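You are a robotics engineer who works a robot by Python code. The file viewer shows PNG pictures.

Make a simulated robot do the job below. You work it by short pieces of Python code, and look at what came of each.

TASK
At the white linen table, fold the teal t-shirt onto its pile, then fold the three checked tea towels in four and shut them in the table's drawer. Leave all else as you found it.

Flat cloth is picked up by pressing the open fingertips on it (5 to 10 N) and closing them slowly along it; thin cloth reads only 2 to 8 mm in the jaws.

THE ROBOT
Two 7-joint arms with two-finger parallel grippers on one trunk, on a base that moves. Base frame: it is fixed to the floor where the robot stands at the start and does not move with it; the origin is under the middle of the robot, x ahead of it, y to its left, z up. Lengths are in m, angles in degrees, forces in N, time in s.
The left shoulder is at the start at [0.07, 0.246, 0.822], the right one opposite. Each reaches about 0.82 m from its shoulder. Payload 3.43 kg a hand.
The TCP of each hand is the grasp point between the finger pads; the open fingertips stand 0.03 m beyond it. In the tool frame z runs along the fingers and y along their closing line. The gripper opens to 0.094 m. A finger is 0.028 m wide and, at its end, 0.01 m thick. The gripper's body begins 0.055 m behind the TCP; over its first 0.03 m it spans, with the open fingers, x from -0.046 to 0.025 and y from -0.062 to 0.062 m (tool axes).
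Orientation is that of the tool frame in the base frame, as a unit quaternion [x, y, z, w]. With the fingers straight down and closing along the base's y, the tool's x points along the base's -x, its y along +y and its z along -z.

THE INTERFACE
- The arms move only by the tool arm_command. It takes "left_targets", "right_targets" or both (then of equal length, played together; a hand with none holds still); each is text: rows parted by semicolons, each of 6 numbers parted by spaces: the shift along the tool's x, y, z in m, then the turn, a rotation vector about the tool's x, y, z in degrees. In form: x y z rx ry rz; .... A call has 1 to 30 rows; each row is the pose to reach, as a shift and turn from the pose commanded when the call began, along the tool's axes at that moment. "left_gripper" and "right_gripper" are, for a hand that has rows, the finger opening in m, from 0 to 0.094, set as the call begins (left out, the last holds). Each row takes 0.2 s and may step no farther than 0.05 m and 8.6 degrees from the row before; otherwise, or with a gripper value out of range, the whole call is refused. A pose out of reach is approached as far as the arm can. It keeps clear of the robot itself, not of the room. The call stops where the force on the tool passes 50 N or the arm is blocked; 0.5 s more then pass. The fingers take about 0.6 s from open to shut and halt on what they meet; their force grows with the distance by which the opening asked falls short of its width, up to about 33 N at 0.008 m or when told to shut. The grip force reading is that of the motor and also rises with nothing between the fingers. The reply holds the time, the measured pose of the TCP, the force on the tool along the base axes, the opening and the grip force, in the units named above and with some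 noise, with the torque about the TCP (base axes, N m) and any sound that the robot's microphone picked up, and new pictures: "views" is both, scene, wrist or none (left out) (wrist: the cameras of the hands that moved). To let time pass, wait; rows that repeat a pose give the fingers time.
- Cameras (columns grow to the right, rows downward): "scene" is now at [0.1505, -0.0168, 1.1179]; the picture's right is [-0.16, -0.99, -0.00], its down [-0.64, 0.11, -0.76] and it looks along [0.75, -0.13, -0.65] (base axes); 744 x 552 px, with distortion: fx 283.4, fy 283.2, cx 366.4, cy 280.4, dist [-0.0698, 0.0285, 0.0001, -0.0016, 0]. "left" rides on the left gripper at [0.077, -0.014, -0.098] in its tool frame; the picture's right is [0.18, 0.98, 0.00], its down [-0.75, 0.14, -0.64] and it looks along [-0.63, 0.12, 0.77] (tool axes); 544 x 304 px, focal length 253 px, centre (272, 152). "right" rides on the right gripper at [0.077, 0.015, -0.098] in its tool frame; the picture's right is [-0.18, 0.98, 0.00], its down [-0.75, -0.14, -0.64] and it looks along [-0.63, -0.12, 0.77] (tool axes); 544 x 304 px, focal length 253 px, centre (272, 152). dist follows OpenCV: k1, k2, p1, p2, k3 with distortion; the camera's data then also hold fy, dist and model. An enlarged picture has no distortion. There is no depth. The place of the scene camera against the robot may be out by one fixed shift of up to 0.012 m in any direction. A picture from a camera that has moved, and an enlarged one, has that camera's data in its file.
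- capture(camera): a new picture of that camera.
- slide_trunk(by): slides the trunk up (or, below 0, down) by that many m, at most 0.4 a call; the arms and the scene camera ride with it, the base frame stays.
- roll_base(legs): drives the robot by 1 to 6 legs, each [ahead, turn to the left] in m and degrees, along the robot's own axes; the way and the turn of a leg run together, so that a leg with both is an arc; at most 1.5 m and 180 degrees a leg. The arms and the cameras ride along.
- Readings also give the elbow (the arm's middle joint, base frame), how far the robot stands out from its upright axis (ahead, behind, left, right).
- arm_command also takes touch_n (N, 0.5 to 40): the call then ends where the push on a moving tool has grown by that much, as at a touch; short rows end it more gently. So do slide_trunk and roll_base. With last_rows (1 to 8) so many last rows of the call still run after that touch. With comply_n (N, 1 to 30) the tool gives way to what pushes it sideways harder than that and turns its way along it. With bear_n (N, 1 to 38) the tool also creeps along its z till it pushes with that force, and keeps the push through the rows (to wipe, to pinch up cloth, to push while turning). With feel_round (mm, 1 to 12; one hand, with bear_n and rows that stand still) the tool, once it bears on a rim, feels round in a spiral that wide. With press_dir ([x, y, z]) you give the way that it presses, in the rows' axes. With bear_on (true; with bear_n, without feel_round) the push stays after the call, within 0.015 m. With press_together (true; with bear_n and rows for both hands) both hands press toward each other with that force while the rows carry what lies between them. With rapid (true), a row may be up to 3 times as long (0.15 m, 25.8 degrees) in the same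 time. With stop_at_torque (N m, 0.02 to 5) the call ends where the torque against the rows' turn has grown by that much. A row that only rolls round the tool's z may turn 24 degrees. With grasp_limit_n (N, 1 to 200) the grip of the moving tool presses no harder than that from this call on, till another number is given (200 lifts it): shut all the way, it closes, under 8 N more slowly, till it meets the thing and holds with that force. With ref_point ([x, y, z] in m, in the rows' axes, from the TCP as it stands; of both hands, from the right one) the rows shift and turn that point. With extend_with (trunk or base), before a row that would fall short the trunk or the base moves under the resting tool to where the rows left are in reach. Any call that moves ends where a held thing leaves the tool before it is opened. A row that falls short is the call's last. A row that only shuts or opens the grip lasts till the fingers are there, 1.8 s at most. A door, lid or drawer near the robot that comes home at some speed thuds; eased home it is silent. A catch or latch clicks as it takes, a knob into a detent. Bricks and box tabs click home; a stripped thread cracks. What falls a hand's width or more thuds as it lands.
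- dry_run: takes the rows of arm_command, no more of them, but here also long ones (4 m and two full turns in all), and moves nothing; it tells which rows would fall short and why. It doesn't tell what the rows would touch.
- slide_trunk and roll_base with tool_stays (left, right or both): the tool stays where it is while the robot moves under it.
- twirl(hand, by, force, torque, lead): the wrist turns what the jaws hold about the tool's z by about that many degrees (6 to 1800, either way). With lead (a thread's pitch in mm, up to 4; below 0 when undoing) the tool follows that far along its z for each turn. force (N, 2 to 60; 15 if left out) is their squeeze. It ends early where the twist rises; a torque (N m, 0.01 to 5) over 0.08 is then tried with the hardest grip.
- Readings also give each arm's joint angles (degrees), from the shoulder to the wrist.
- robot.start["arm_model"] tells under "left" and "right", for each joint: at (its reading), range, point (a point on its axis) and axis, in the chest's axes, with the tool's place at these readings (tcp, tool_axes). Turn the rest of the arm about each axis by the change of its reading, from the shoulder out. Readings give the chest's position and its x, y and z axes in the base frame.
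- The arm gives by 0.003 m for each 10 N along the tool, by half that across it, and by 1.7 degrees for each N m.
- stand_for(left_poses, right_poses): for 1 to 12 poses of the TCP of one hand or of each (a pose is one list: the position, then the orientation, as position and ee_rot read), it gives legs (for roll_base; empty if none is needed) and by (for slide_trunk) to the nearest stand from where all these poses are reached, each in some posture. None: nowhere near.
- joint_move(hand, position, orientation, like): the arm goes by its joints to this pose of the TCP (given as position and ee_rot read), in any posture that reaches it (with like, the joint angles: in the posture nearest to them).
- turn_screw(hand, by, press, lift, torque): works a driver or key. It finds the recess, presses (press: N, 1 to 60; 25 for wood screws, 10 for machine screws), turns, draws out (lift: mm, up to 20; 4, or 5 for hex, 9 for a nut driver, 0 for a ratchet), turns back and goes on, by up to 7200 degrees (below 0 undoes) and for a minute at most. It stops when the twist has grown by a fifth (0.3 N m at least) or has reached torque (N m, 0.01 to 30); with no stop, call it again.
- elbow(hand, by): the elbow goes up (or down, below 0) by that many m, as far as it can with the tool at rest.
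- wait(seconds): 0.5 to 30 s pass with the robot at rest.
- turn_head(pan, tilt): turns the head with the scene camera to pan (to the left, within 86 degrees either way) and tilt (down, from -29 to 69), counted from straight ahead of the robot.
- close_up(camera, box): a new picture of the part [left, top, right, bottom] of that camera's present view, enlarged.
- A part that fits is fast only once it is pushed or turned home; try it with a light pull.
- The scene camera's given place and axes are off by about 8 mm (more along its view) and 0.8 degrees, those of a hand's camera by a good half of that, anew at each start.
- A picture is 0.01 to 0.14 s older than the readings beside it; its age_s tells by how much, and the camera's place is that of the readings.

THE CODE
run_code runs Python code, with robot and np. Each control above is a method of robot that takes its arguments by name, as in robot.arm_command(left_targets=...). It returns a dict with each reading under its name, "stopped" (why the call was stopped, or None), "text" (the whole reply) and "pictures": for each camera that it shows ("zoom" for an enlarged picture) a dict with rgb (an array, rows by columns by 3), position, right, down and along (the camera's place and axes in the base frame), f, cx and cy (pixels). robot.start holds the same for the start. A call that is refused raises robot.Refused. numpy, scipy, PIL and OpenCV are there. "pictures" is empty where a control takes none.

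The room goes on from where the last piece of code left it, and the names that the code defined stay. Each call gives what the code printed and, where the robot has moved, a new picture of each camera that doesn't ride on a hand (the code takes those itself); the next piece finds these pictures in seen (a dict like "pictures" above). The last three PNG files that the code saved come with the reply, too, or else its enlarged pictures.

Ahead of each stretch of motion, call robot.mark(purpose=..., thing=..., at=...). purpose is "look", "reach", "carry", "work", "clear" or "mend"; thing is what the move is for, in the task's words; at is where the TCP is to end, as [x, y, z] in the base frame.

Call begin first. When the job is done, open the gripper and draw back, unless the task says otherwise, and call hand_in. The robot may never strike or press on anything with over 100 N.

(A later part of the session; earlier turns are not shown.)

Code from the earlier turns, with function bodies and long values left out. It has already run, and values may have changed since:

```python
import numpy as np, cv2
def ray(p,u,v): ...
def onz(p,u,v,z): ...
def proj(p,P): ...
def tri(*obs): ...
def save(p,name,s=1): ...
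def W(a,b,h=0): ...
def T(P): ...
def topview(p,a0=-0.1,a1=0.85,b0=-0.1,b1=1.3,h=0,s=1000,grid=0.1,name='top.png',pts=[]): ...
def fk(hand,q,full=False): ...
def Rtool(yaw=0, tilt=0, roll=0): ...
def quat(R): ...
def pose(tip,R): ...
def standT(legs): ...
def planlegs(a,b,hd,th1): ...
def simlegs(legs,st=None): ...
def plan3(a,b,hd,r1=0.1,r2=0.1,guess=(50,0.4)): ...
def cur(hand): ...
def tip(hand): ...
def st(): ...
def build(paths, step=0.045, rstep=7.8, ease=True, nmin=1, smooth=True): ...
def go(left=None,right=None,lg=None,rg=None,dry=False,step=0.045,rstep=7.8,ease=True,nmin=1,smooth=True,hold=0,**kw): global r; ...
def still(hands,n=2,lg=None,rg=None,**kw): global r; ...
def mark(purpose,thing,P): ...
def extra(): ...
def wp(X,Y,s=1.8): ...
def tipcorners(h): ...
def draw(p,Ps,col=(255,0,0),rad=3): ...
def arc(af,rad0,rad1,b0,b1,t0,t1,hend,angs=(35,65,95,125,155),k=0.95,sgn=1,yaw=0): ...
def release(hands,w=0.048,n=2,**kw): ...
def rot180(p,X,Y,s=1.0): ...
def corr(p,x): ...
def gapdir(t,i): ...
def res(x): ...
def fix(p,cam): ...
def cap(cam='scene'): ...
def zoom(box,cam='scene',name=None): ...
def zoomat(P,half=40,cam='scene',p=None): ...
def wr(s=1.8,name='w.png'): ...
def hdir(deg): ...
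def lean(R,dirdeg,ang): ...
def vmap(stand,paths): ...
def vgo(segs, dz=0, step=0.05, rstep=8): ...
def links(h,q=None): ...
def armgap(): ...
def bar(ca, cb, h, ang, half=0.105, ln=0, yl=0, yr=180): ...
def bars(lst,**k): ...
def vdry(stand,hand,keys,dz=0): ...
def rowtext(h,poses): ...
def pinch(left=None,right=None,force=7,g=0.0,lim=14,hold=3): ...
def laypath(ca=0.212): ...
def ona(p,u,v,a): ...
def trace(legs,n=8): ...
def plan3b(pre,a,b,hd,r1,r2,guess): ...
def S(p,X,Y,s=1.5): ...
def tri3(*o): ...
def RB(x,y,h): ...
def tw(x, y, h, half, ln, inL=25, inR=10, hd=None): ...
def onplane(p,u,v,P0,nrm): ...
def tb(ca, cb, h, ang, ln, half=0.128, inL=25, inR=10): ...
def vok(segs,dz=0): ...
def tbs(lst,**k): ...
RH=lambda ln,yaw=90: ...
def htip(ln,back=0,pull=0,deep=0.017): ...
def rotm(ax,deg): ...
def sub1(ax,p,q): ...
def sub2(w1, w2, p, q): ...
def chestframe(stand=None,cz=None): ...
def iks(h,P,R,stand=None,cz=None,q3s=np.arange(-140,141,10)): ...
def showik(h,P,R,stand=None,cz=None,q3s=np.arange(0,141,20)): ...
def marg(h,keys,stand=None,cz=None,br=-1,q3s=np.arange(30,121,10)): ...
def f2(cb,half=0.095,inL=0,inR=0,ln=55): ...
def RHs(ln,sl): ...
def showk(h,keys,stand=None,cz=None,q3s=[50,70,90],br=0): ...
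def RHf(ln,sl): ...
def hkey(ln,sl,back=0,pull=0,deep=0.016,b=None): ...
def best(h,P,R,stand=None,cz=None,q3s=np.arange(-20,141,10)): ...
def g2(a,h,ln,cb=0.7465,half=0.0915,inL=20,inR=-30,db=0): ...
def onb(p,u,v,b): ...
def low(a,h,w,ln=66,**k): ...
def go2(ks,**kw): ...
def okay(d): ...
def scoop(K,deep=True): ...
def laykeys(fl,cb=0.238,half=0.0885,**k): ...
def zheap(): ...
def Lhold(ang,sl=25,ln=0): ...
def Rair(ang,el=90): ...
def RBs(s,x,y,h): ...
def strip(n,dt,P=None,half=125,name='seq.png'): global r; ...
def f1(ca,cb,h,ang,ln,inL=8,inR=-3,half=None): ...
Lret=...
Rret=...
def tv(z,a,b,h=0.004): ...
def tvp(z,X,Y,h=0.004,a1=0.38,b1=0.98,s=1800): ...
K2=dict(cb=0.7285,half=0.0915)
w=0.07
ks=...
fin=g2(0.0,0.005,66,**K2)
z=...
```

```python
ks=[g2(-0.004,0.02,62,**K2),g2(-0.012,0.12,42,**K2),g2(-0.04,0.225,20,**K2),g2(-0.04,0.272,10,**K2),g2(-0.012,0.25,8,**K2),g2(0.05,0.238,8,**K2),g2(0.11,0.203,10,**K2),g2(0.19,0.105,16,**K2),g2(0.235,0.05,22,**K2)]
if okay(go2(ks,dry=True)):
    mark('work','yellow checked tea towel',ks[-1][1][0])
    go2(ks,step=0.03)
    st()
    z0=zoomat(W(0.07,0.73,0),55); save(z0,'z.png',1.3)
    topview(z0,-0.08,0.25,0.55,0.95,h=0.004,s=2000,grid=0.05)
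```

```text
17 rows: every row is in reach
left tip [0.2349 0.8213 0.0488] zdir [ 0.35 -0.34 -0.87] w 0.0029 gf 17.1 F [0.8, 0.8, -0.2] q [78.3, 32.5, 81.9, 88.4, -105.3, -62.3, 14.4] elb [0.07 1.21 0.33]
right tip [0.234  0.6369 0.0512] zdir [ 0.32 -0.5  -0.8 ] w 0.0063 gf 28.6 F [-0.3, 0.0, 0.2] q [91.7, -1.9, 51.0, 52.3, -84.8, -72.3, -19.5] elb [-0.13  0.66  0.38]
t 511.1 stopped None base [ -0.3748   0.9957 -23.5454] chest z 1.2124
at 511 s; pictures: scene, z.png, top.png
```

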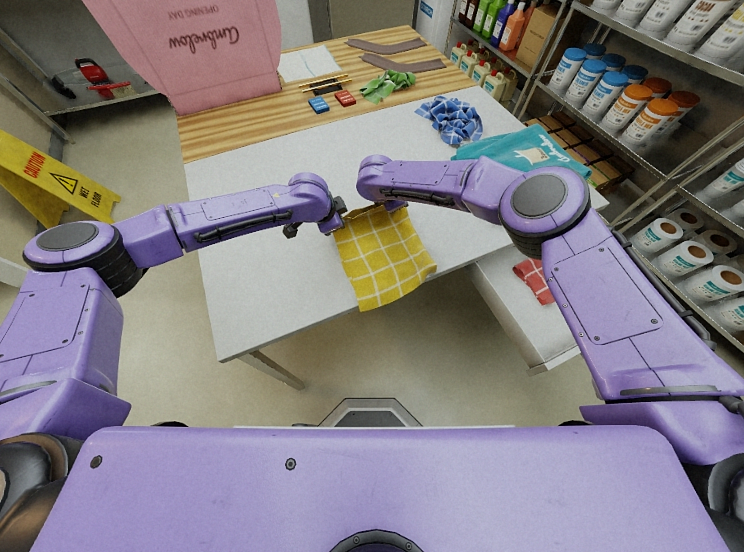

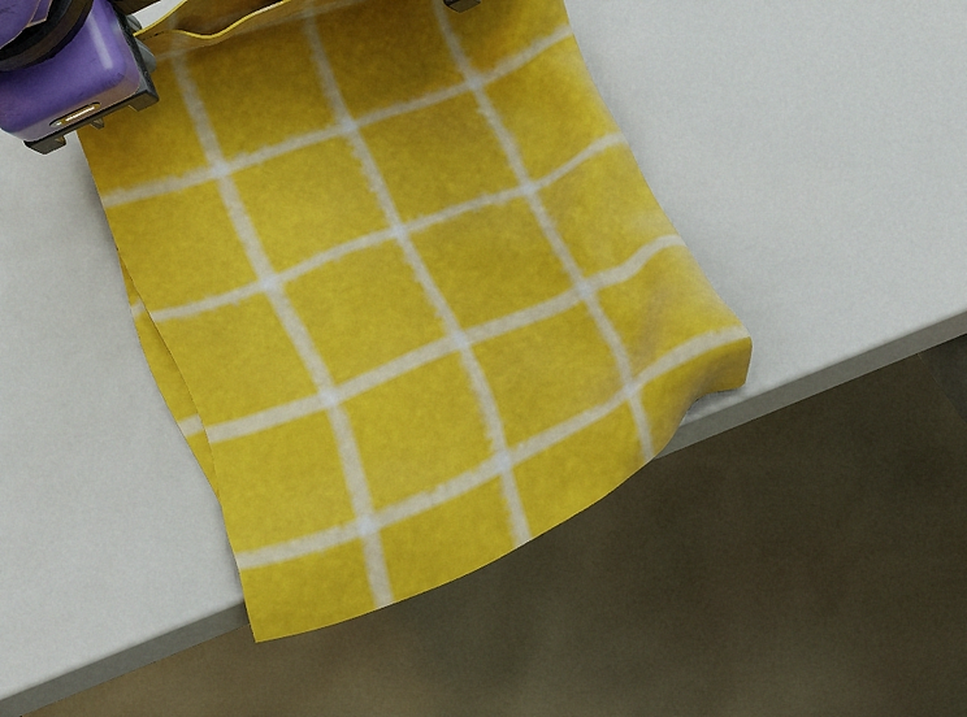

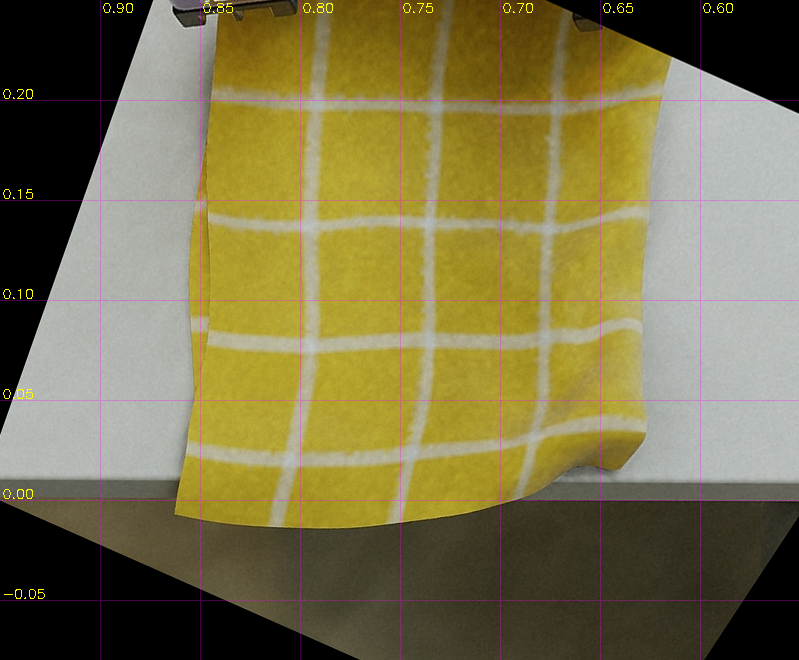

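```python
ks=[g2(0.16,0.14,16,**K2),g2(0.06,0.235,10,**K2),g2(-0.02,0.278,8,**K2),g2(-0.025,0.255,8,**K2),g2(0.05,0.236,8,**K2),g2(0.11,0.2,10,**K2),g2(0.185,0.105,16,**K2),g2(0.224,0.05,22,**K2)]
if okay(go2(ks,dry=True)):
    mark('mend','yellow checked tea towel',ks[-1][1][0])
    go2(ks,step=0.03)
    st()
    z0=zoomat(W(0.07,0.73,0),55); save(z0,'z.png',1.3)
    topview(z0,-0.08,0.25,0.55,0.95,h=0.004,s=2000,grid=0.05)
```

```text
17 rows: every row is in reach
left tip [0.2244 0.8197 0.0508] zdir [ 0.35 -0.34 -0.87] w 0.0029 gf 17.1 F [0.8, 0.6, -0.2] q [77.5, 32.8, 82.2, 90.3, -107.0, -63.1, 16.5] elb [0.07 1.22 0.33]
right tip [0.2245 0.6369 0.0499] zdir [ 0.32 -0.5  -0.81] w 0.0063 gf 28.4 F [0.1, 0.0, 0.0] q [92.5, -0.2, 50.6, 56.2, -86.0, -71.9, -17.8] elb [-0.14  0.65  0.39]
t 517.2 stopped None base [ -0.3748   0.9957 -23.5454] chest z 1.2163
at 517 s; pictures: scene, z.png, top.png
```

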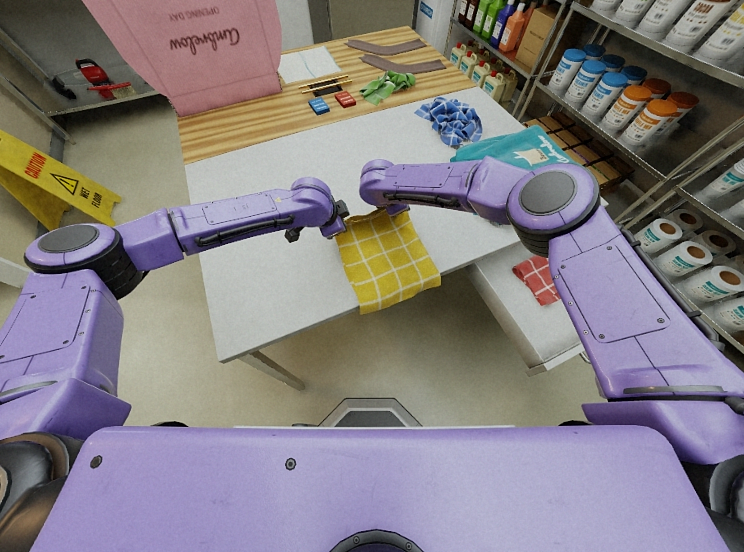

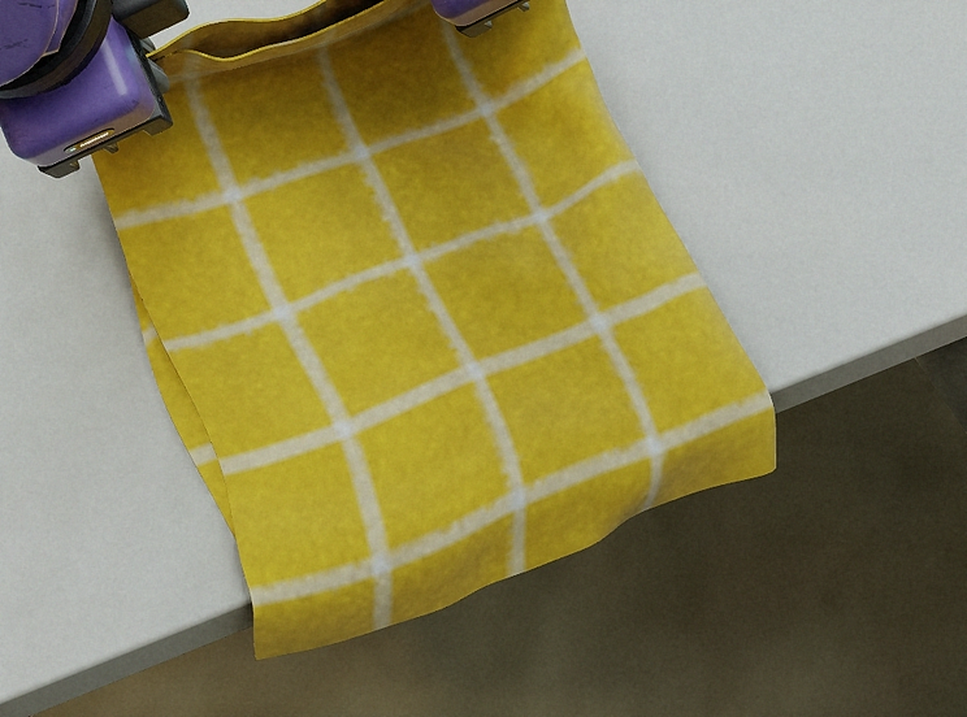

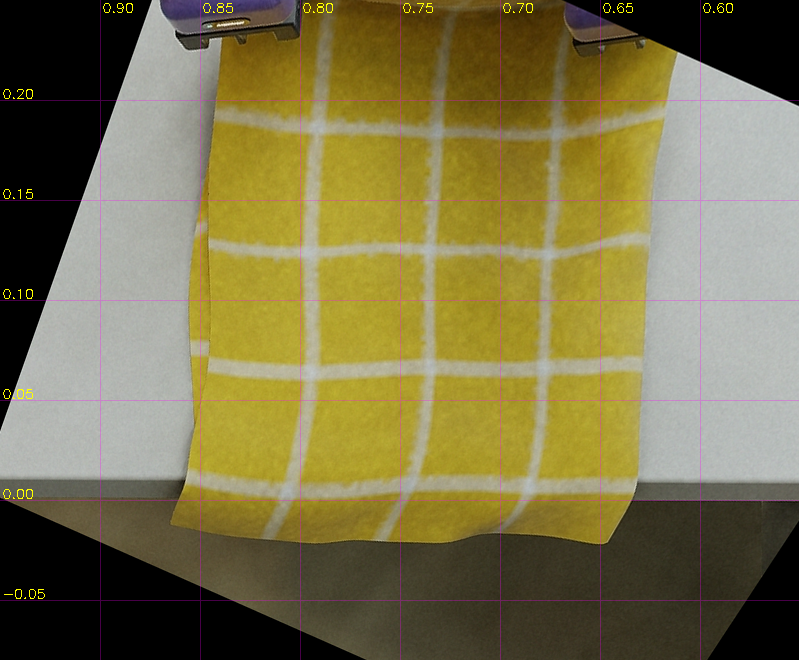

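```python
ks=[g2(0.185,0.09,26,db=0.005,**K2),g2(0.115,0.115,36,db=0.008,**K2),g2(0.045,0.08,52,db=0.009,**K2),g2(-0.002,0.017,64,db=0.009,**K2)]
if okay(go2(ks,dry=True)):
    mark('work','yellow checked tea towel',ks[-1][1][0])
    go2(ks,step=0.03)
    z0=zoomat(W(0.05,0.74,0),50)
    topview(z0,-0.08,0.25,0.55,0.95,h=0.012,s=2000,grid=0.05)
    st(); wr()
```

```text
8 rows: every row is in reach
left tip [-0.0019  0.8283  0.0161] zdir [ 0.84 -0.34 -0.42] w 0.0029 gf 17.0 F [2.6, 0.5, -0.9] q [58.2, 12.3, 61.0, 110.3, -144.1, -132.1, 84.7] elb [0.02 1.13 0.23]
right tip [-0.0018  0.6457  0.0165] zdir [ 0.78 -0.5  -0.37] w 0.0063 gf 28.6 F [0.1, -0.6, 0.3] q [89.7, 21.2, 30.5, 118.7, -140.9, -115.8, 82.4] elb [-0.2   0.55  0.37]
t 521.0 stopped None base [ -0.3748   0.9957 -23.5454] chest z 1.2134
at 521 s; pictures: scene, top.png, w.png
```

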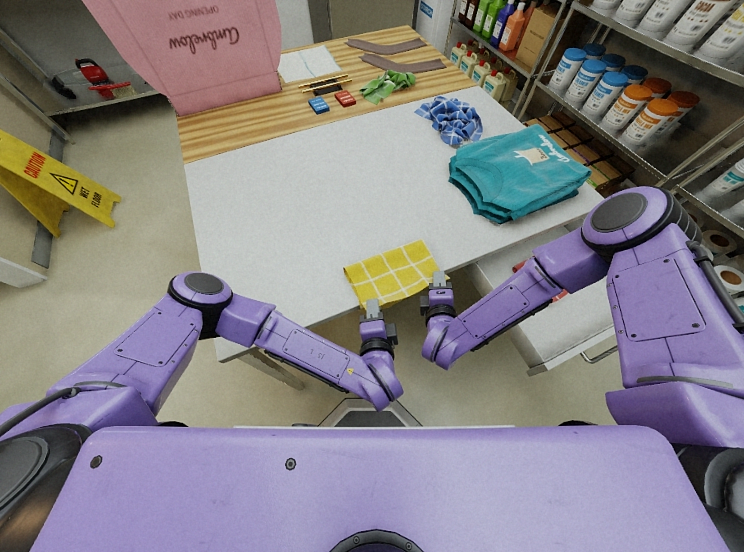

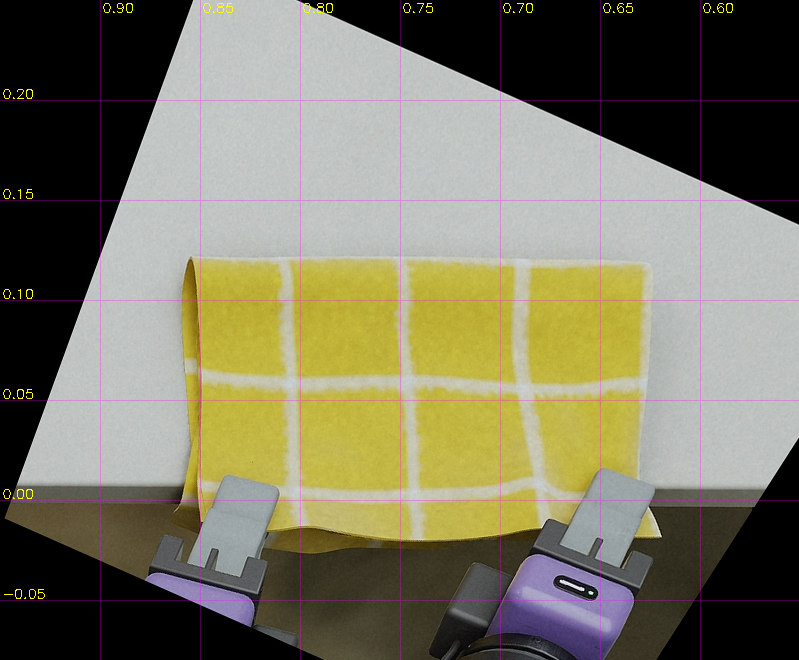

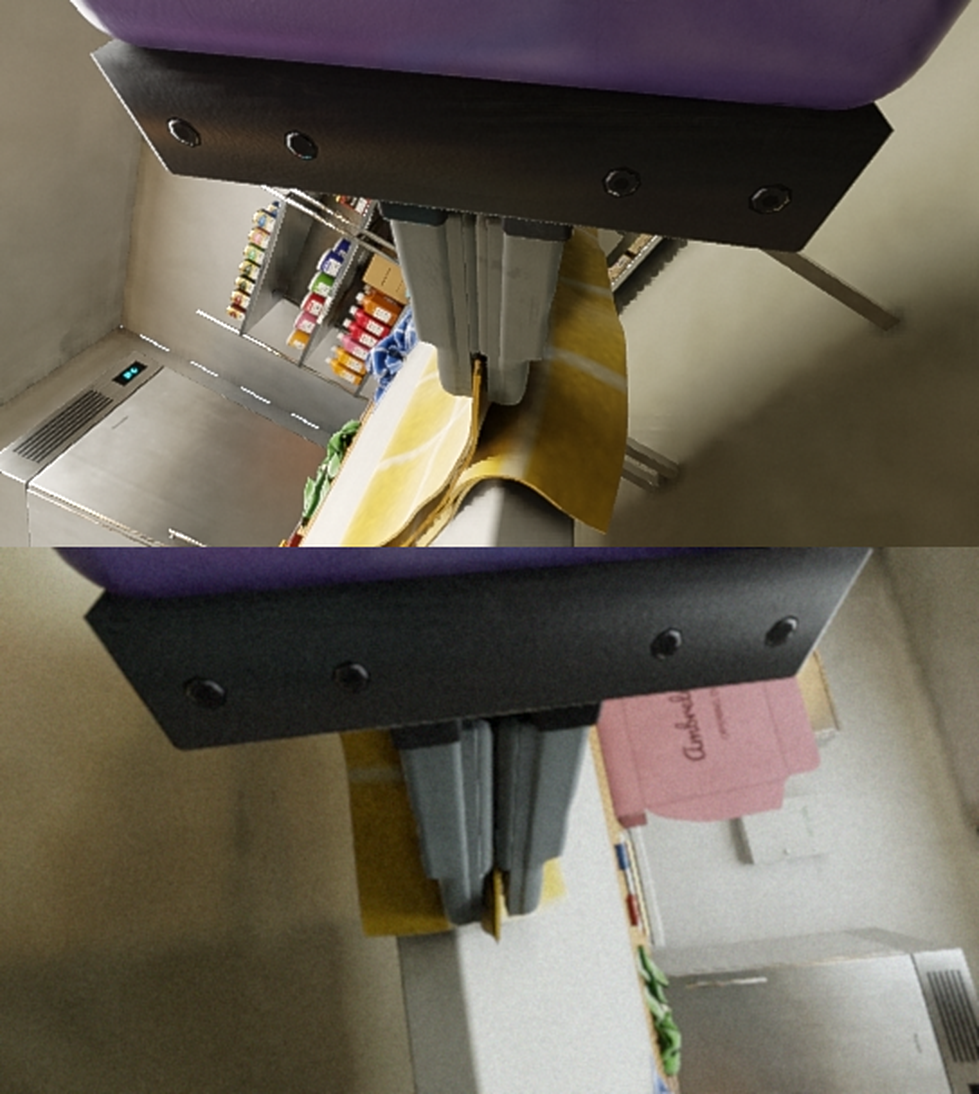

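```python
ks=[g2(-0.003,0.014,65,db=0.009,**K2),g2(-0.014,0.006,66,db=0.012,**K2),g2(-0.042,0.0,66,db=0.022,**K2)]
if okay(go2(ks,dry=True)):
    mark('clear','yellow checked tea towel',ks[-1][1][0])
    go2(ks[:1],lg=0.064,rg=0.064,nmin=2,ease=False,grasp_limit_n=200)
    go2(ks[1:],step=0.018)
    z0=zoomat(W(0.05,0.74,0),50)
    topview(z0,-0.08,0.25,0.55,0.95,h=0.012,s=2000,grid=0.05)
    st()
    zl=zoomat(W(-0.005,0.84,-0.015),55,'left'); zrr=zoomat(W(-0.005,0.65,-0.015),55,'right')
    save(np.concatenate([zl['rgb'][::-1,::-1],zrr['rgb'][::-1,::-1]],0),'z.png',1.8)
```

```text
2 rows: every row is in reach
left tip [-0.0418  0.8416  0.0004] zdir [ 0.86 -0.34 -0.38] w 0.0636 gf 0.1 F [2.9, 0.5, -1.2] q [50.7, 10.0, 59.1, 108.0, -145.5, -141.0, 90.4] elb [-0.01  1.13  0.2 ]
right tip [-0.0418  0.6589  0.0002] zdir [ 0.79 -0.5  -0.35] w 0.064 gf 0.0 F [0.3, -0.5, 0.3] q [81.7, 22.9, 30.7, 119.5, -141.3, -127.1, 89.1] elb [-0.21  0.55  0.33]
t 523.5 stopped None base [ -0.3748   0.9957 -23.5454] chest z 1.2151
at 523 s; pictures: scene, top.png, z.png
```

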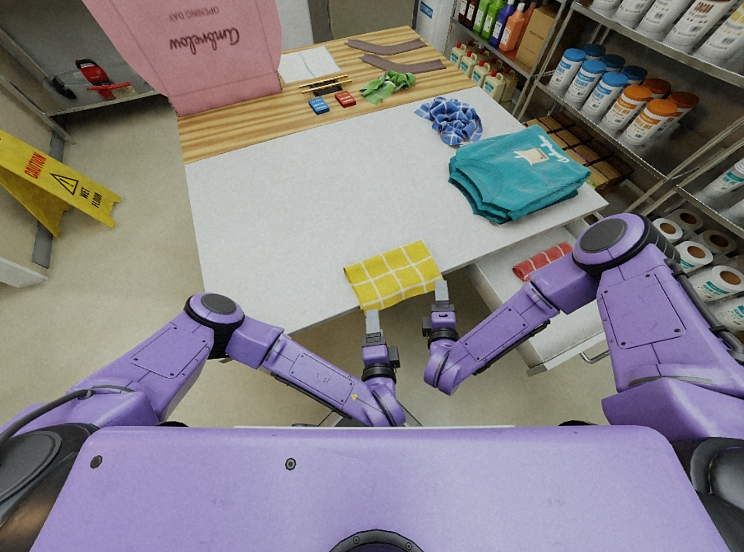

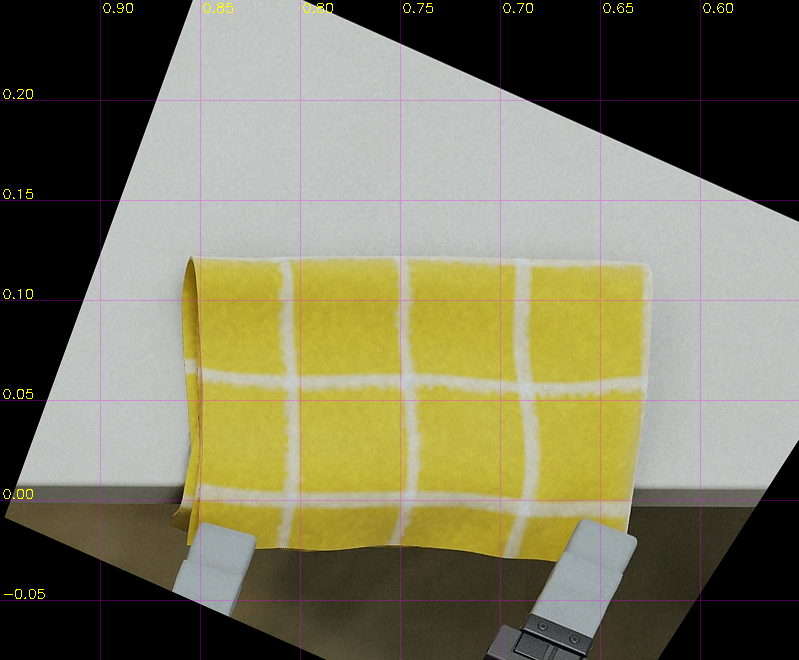

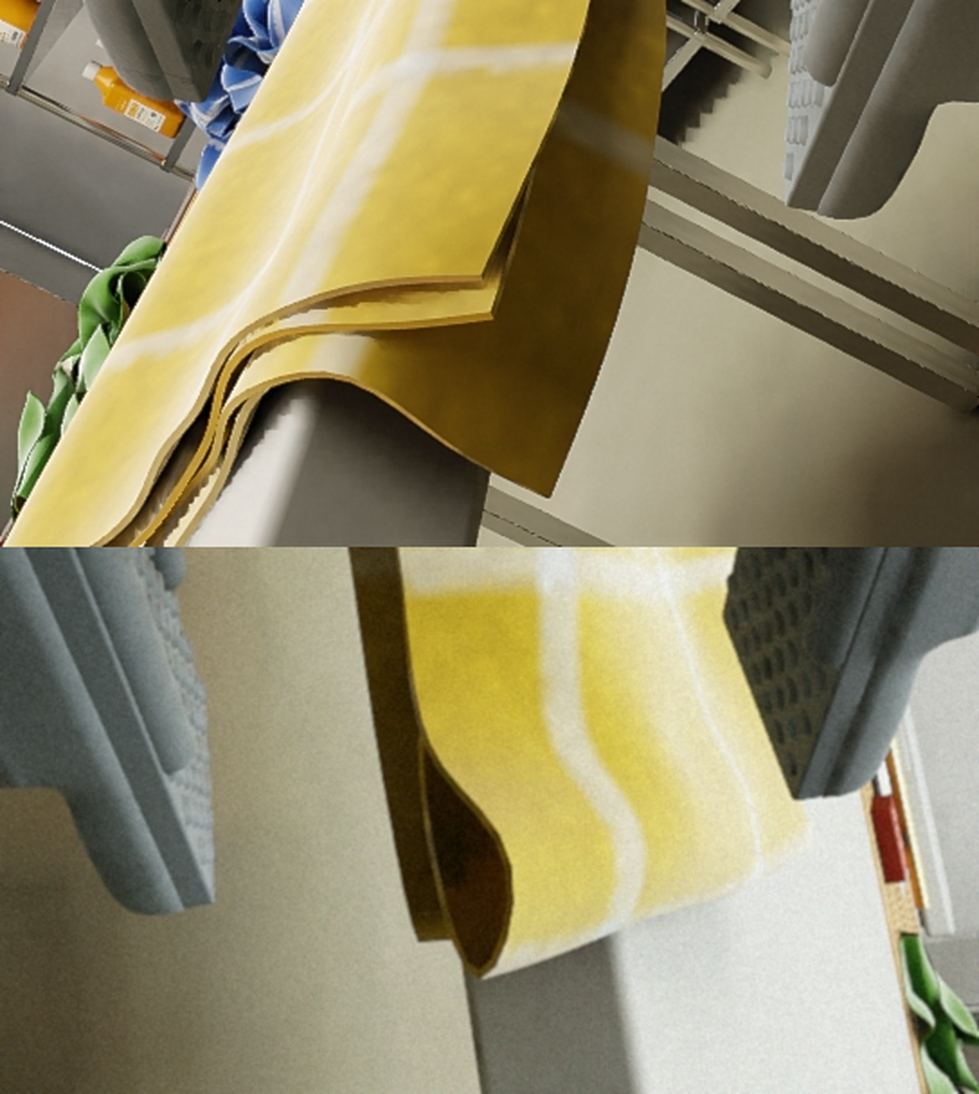

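```python
L_=lambda X,Y: rot180(zl,X,Y,1.8); R_=lambda X,Y: rot180(zrr,X,Y-547,1.8)
print('third corner',onb(*L_(550,495),0.862),'third stripe',onb(*L_(650,165),0.806),'2nd',onb(*L_(492,318),0.855),'top',onb(*L_(483,277),0.851))
o=[L_(490,478),L_(478,545)]
for h_ in (-0.025,): print('slab lower edge',[T(onz(*q,0.82+h_)) for q in o])
print('slab top edge',[T(onz(*q,0.82)) for q in (L_(305,400),L_(272,545))])
print('R slab lower',[T(onz(*q,0.82-0.025)) for q in (R_(465,990),R_(480,1090))],'top',[T(onz(*q,0.82)) for q in (R_(618,940),R_(638,1090))])
print('R lower pair corner',[ona(*R_(416,938),a_) for a_ in (-0.004,-0.012,-0.02)],'upper',[ona(*R_(482,977),a_) for a_ in (-0.02,-0.028)])
```

```text
third corner [-0.0007  0.862  -0.0307] third stripe [-0.0043  0.806  -0.0376] 2nd [-0.016   0.855  -0.0134] top [-0.0169  0.851  -0.0109]
slab lower edge [array([ 0.0054,  0.8594, -0.025 ]), array([ 0.005 ,  0.8681, -0.025 ])]
slab top edge [array([0.0079, 0.8592, 0.    ]), array([-0.0015,  0.8815,  0.    ])]
R slab lower [array([ 0.0024,  0.6245, -0.025 ]), array([ 0.0024,  0.6097, -0.025 ])] top [array([0.0035, 0.6291, 0.    ]), array([0.0005, 0.6083, 0.    ])]
R lower pair corner [array([-0.004 ,  0.6338, -0.0291]), array([-0.012 ,  0.6347, -0.0257]), array([-0.02  ,  0.6356, -0.0222])] upper [array([-0.02  ,  0.6295, -0.0134]), array([-0.028 ,  0.6307, -0.0104])]
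at 523 s; pictures: none, as the robot has not moved
```

```python
K4=dict(cb=0.739,half=0.09); w=0.084
def low2(a,h,w,dr=0,**k): return (low(a,h,w,**k)[0],low(a+dr,h,w,**k)[1])
ks=[low2(-0.03,-0.05,w,db=0.008,**K4),low2(0.0,-0.053,w,**K4),low2(0.014,-0.046,w,**K4),low2(0.008,-0.039,w,**K4),low2(0.0015,-0.031,w,-0.002,**K4),low2(0.001,-0.019,w,-0.004,**K4),low2(-0.005,-0.013,w,-0.003,**K4)]
fin=g2(-0.001,0.007,66,**K4)
if okay(go2(ks+[fin],dry=True)):
    mark('reach','yellow checked tea towel, folded',fin[1][0])
    go2(ks,lg=w,rg=w,step=0.009)
    st()
    zl=zoomat(W(-0.01,0.84,-0.008),55,'left'); zrr=zoomat(W(-0.01,0.65,-0.008),55,'right')
    save(np.concatenate([zl['rgb'][::-1,::-1],zrr['rgb'][::-1,::-1]],0),'z.png',1.8)
```

```text
5 rows: every row is in reach
left tip [0.0127 0.8292 0.0249] zdir [ 0.86 -0.34 -0.38] w 0.0836 gf 0.0 F [2.5, 1.0, -1.6] q [64.2, 10.8, 57.0, 110.6, -139.5, -132.8, 89.2] elb [0.03 1.12 0.25]
right tip [0.0087 0.6489 0.0249] zdir [ 0.79 -0.5  -0.36] w 0.084 gf 0.1 F [0.7, -0.4, 0.0] q [90.2, 20.5, 31.3, 118.0, -140.8, -115.8, 83.0] elb [-0.19  0.55  0.37]
t 527.1 stopped None base [ -0.3748   0.9957 -23.5454] chest z 1.2147
at 527 s; pictures: scene, z.png
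```

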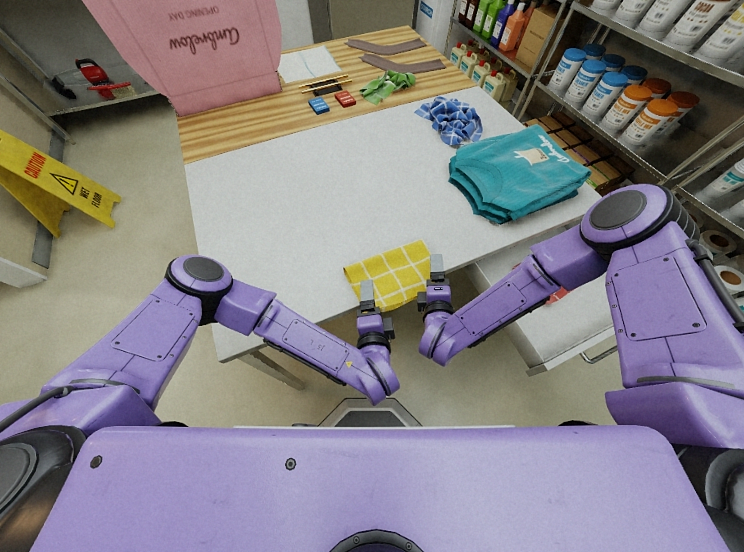

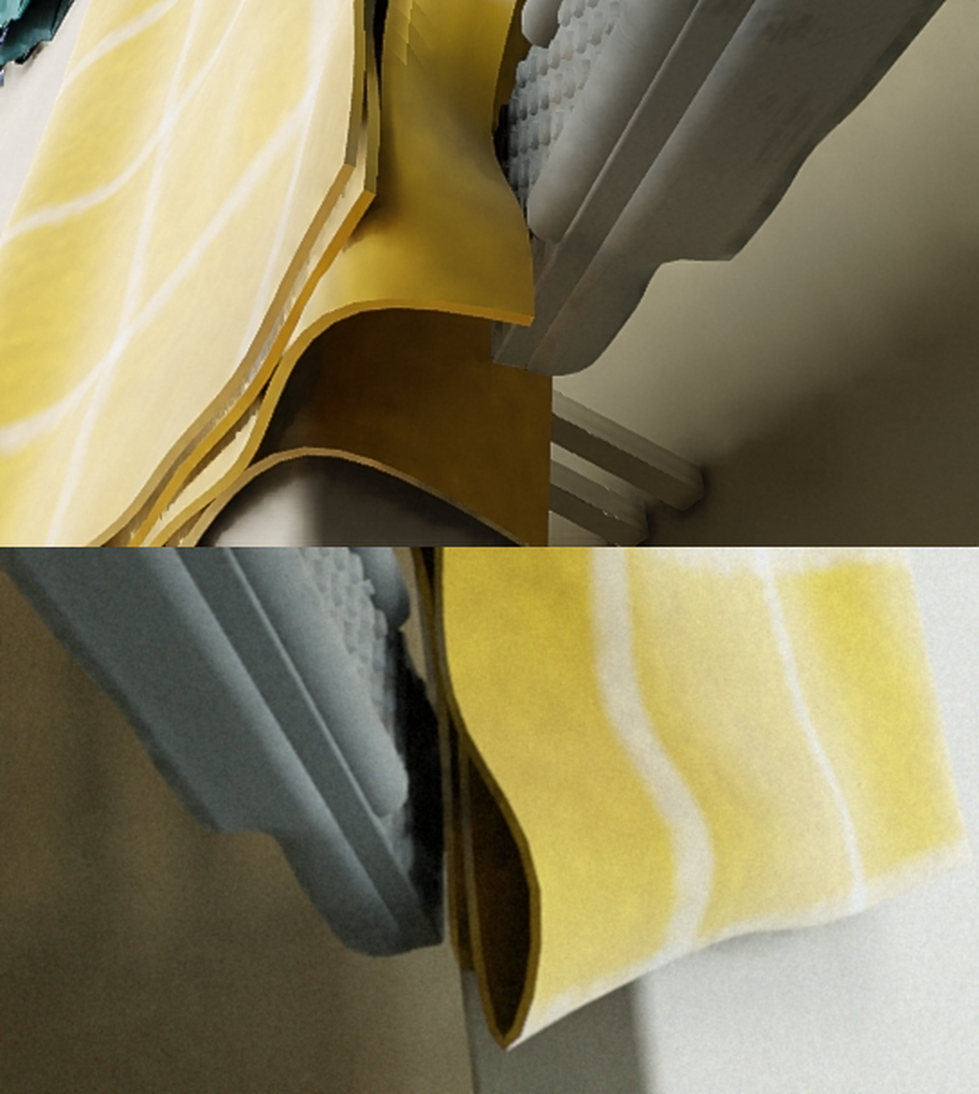

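```python
zl=zoomat(W(0.0,0.85,-0.015),50,'left'); save(zl['rgb'][::-1,::-1],'z.png',2)
zs=zoomat(W(0.0,0.85,-0.01),14); save(zs,'z2.png',1.3)
```

```text
at 527 s; pictures: z.png, z2.png
```

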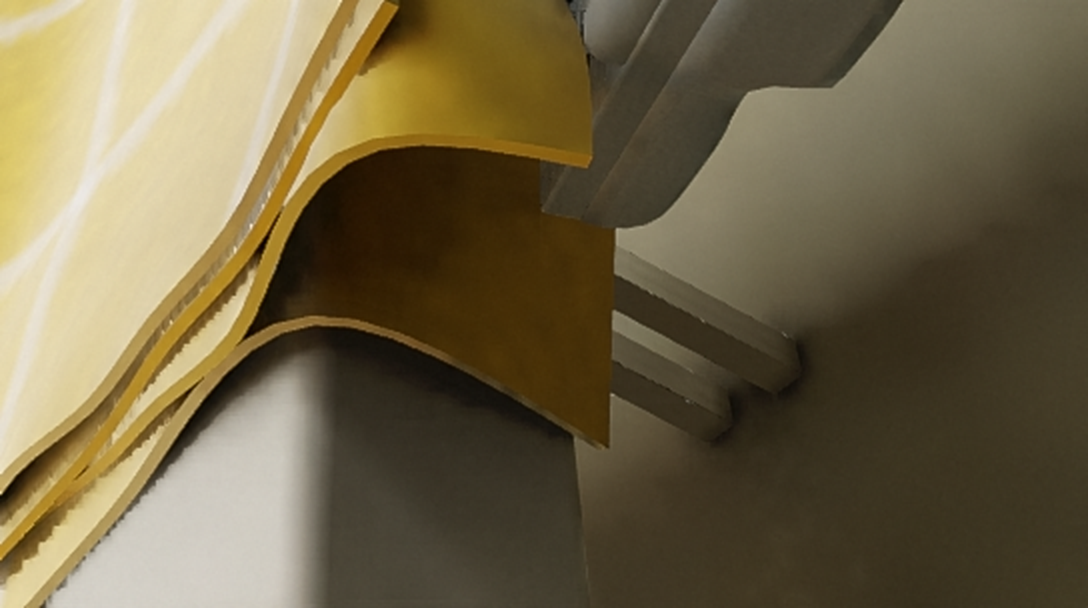

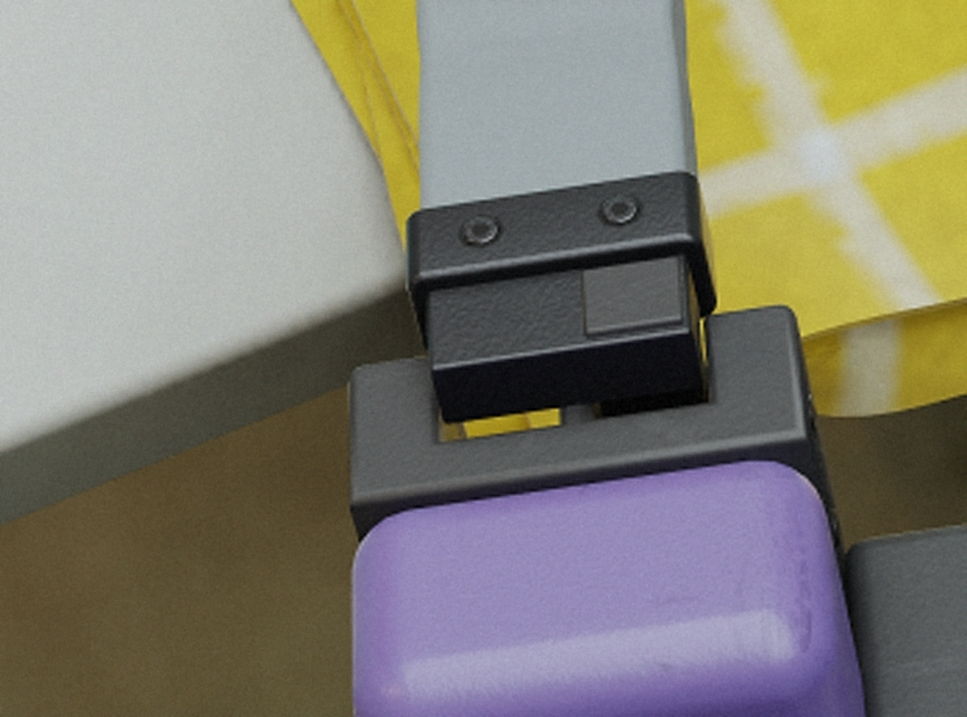

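```python
mark('mend','yellow checked tea towel, folded',g2(-0.016,0.005,66,**K4)[0][0])
go2([g2(0.002,0.013,66,**K4)],lg=0.036,rg=0.036,nmin=2,ease=False)
go2([g2(-0.001,0.008,66,**K4)],lg=0,rg=0,nmin=4,hold=2,ease=False,grasp_limit_n=18)
go2([g2(-0.016,0.004,66,**K4)],nmin=3,ease=False)
st()
zl=zoomat(W(-0.005,0.84,-0.015),60,'left'); zrr=zoomat(W(-0.01,0.65,-0.008),55,'right')
save(np.concatenate([zl['rgb'][::-1,::-1],zrr['rgb'][::-1,::-1]],0),'z.png',1.8)
z0=zoomat(W(0.05,0.74,0),50); topview(z0,-0.08,0.25,0.55,0.95,h=0.012,s=2000,grid=0.05)
```

```text
left tip [-0.0164  0.8288  0.0045] zdir [ 0.86 -0.34 -0.38] w 0.0122 gf 16.1 F [2.9, 0.5, -1.3] q [58.6, 7.7, 56.3, 107.1, -140.0, -136.8, 91.9] elb [0.01 1.11 0.23]
right tip [-0.0161  0.6489  0.0043] zdir [ 0.79 -0.5  -0.35] w 0.0073 gf 19.1 F [0.8, -0.5, 0.3] q [85.5, 21.1, 30.0, 117.4, -141.7, -120.6, 86.9] elb [-0.2   0.55  0.35]
t 531.6 stopped None base [ -0.3748   0.9957 -23.5454] chest z 1.2147
at 532 s; pictures: scene, z.png, top.png
```

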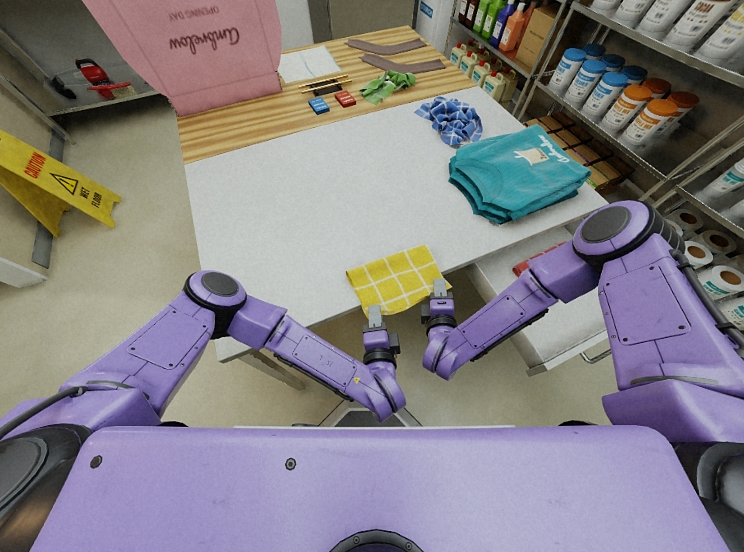

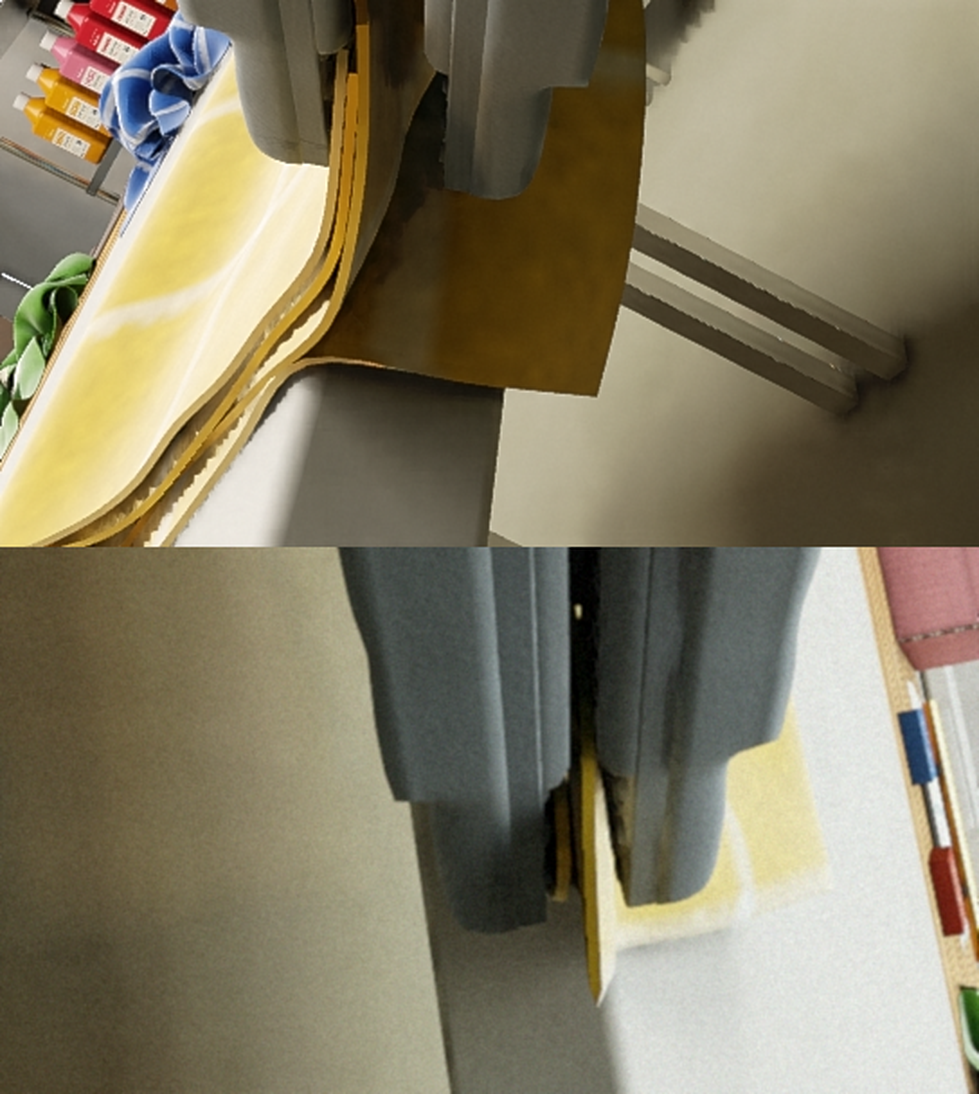

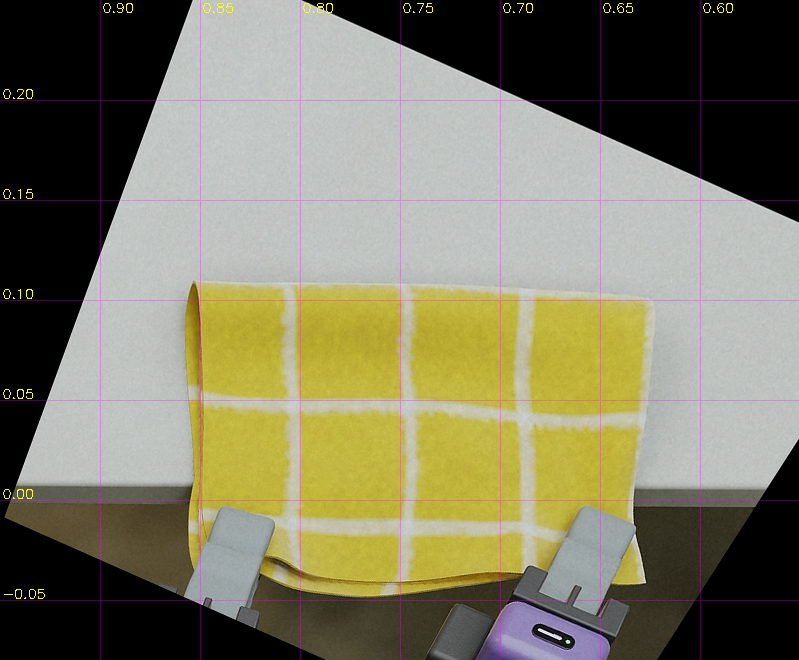

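```python
L_=lambda X,Y: rot180(zl,X,Y,1.8)
print(onb(*L_(598,395),0.856),onb(*L_(598,395),0.85),onb(*L_(644,65),0.808),onb(*L_(305,362),0.856))
```

```text
[-0.0127  0.856  -0.0267] [-0.0057  0.85   -0.0309] [-0.022   0.808  -0.0271] [0.0044 0.856  0.0021]
at 532 s; pictures: none, as the robot has not moved
```

```python
K5=dict(cb=0.74,half=0.091)
Lk=[low(a_,h_,w,**K5)[0] for a_,h_ in ((-0.036,-0.036),(-0.038,-0.052),(-0.01,-0.06),(0.016,-0.052),(0.008,-0.042),(-0.002,-0.032),(-0.010,-0.022),(-0.015,-0.015))]
if okay(go(left=Lk,dry=True)):
    mark('reach','yellow checked tea towel, folded',g2(-0.01,0.005,66,**K5)[0][0])
    go(left=Lk,lg=w,step=0.01,grasp_limit_n=200)
    st()
    zl=zoomat(W(-0.012,0.84,-0.008),60,'left'); save(zl['rgb'][::-1,::-1],'z.png',1.8)
```

```text
4 rows: every row is in reach
left tip [0.0018 0.831  0.0229] zdir [ 0.86 -0.34 -0.39] w 0.0842 gf 0.1 F [2.8, 0.7, -1.4] q [62.9, 10.1, 56.8, 110.8, -138.6, -135.2, 90.6] elb [0.03 1.12 0.25]
right tip [-0.016   0.649   0.0043] zdir [ 0.79 -0.5  -0.35] w 0.0073 gf 19.4 F [0.5, -0.3, 0.5] q [85.5, 21.1, 30.0, 117.4, -141.7, -120.6, 86.9] elb [-0.2   0.55  0.35]
t 534.8 stopped None base [ -0.3748   0.9957 -23.5454] chest z 1.2145
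at 535 s; pictures: scene, z.png
```

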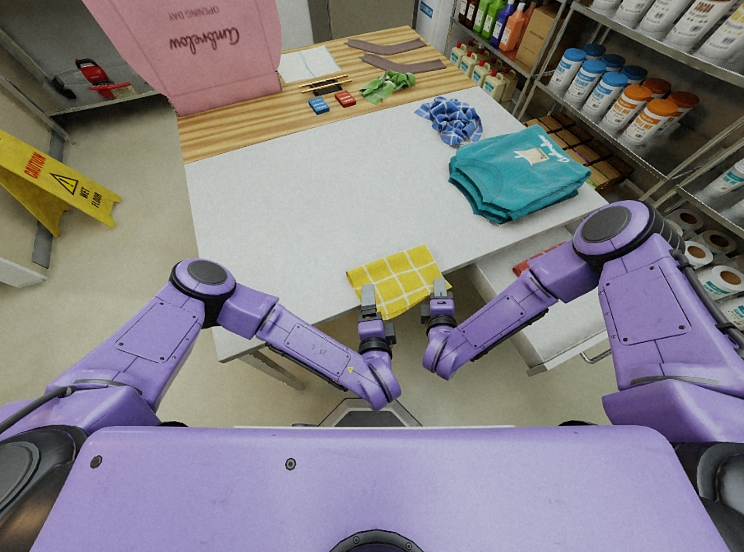

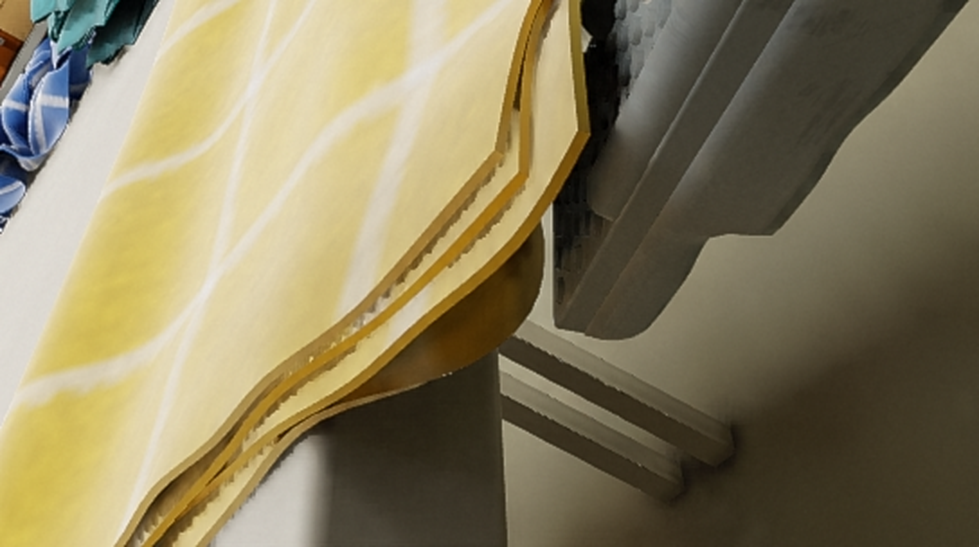

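```python
L_=lambda X,Y: rot180(zl,X,Y,1.8)
Rl=cur('left')[1]
for X,Y in ((440,378),(500,350),(540,295),(540,232),(588,135),(497,152),(556,328)):
    q=onb(*L_(X,Y),0.853); print(X,Y,q,np.round(Rl.T@(W(*q)-tip('left')),4))
z=zoomat(W(-0.012,0.845,-0.012),25,'left'); save(z['rgb'][::-1,::-1],'z.png',1.8)
zs=zoomat(W(-0.02,0.80,-0.01),22); save(zs,'z2.png',1.3)
```

```text
440 378 [-0.0061  0.853  -0.0057] [ 0.0222 -0.0294 -0.0033]
500 350 [-0.0136  0.853  -0.0082] [ 0.0201 -0.0348 -0.0088]
540 295 [-0.0226  0.853  -0.0068] [ 0.0171 -0.0372 -0.017 ]
540 232 [-0.0296  0.853  -0.0019] [ 0.0143 -0.0356 -0.0249]
588 135 [-0.0418  0.853   0.0016] [ 0.01   -0.0374 -0.0367]
497 152 [-0.0354  0.853   0.0071] [ 0.0112 -0.0297 -0.0333]
556 328 [-0.0198  0.853  -0.0108] [ 0.0186 -0.0397 -0.0131]
at 535 s; pictures: z.png, z2.png
```

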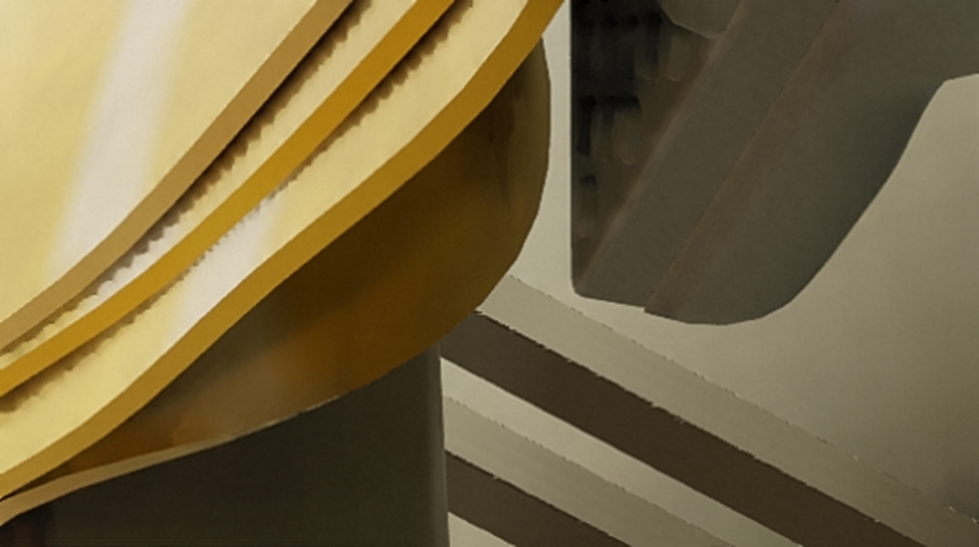

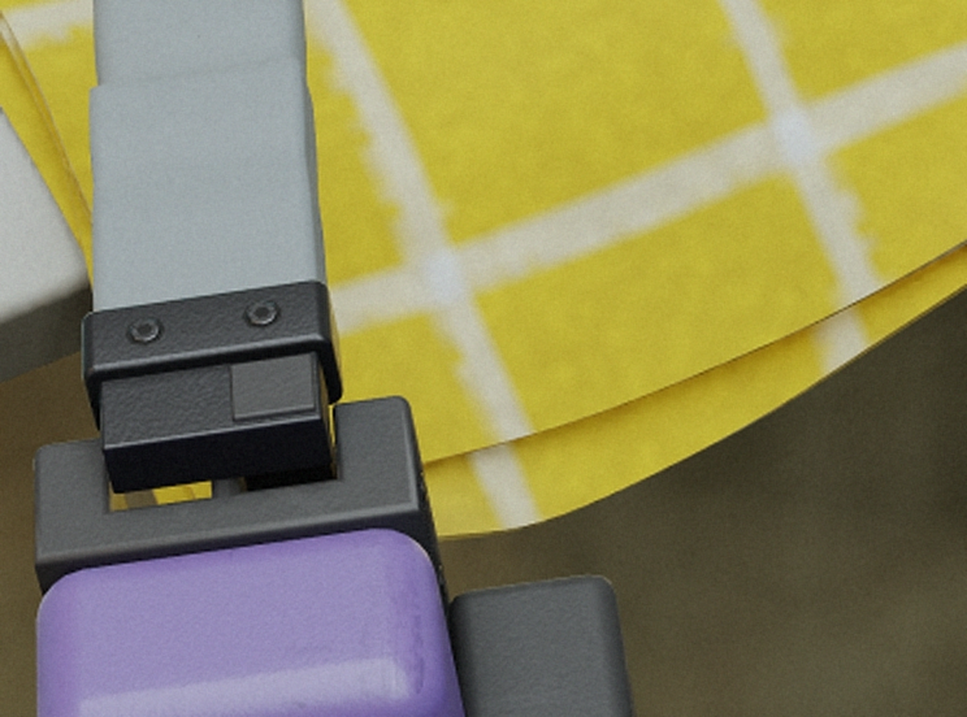

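```python
Z_=lambda X,Y: rot180(z,X,Y,1.8)
for X,Y in ((0,505),(180,450),(340,400),(470,320),(540,200),(545,60),(572,290),(572,20)):
    print(X,Y,[np.round(onb(*Z_(X,Y),b_)[[0,2]],3).tolist() for b_ in (0.855,0.845,0.835,0.825,0.81)])
print(T(z['position']))
```

```text
0 505 [[0.006, 0.003], [0.017, -0.002], [0.028, -0.008], [0.04, -0.013], [0.057, -0.022]]
180 450 [[-0.003, -0.001], [0.008, -0.007], [0.018, -0.013], [0.028, -0.019], [0.044, -0.029]]
340 400 [[-0.01, -0.005], [-0.0, -0.012], [0.009, -0.018], [0.019, -0.025], [0.033, -0.034]]
470 320 [[-0.017, -0.007], [-0.009, -0.013], [-0.0, -0.02], [0.008, -0.027], [0.021, -0.037]]
540 200 [[-0.025, -0.005], [-0.017, -0.011], [-0.009, -0.018], [-0.002, -0.024], [0.01, -0.034]]
545 60 [[-0.031, -0.001], [-0.024, -0.007], [-0.017, -0.013], [-0.01, -0.018], [0.0, -0.027]]
572 290 [[-0.022, -0.009], [-0.013, -0.016], [-0.005, -0.023], [0.003, -0.03], [0.015, -0.04]]
572 20 [[-0.034, -0.0], [-0.027, -0.006], [-0.02, -0.012], [-0.013, -0.018], [-0.003, -0.027]]
[-0.0927  0.9422  0.0512]
at 535 s; pictures: none, as the robot has not moved
```

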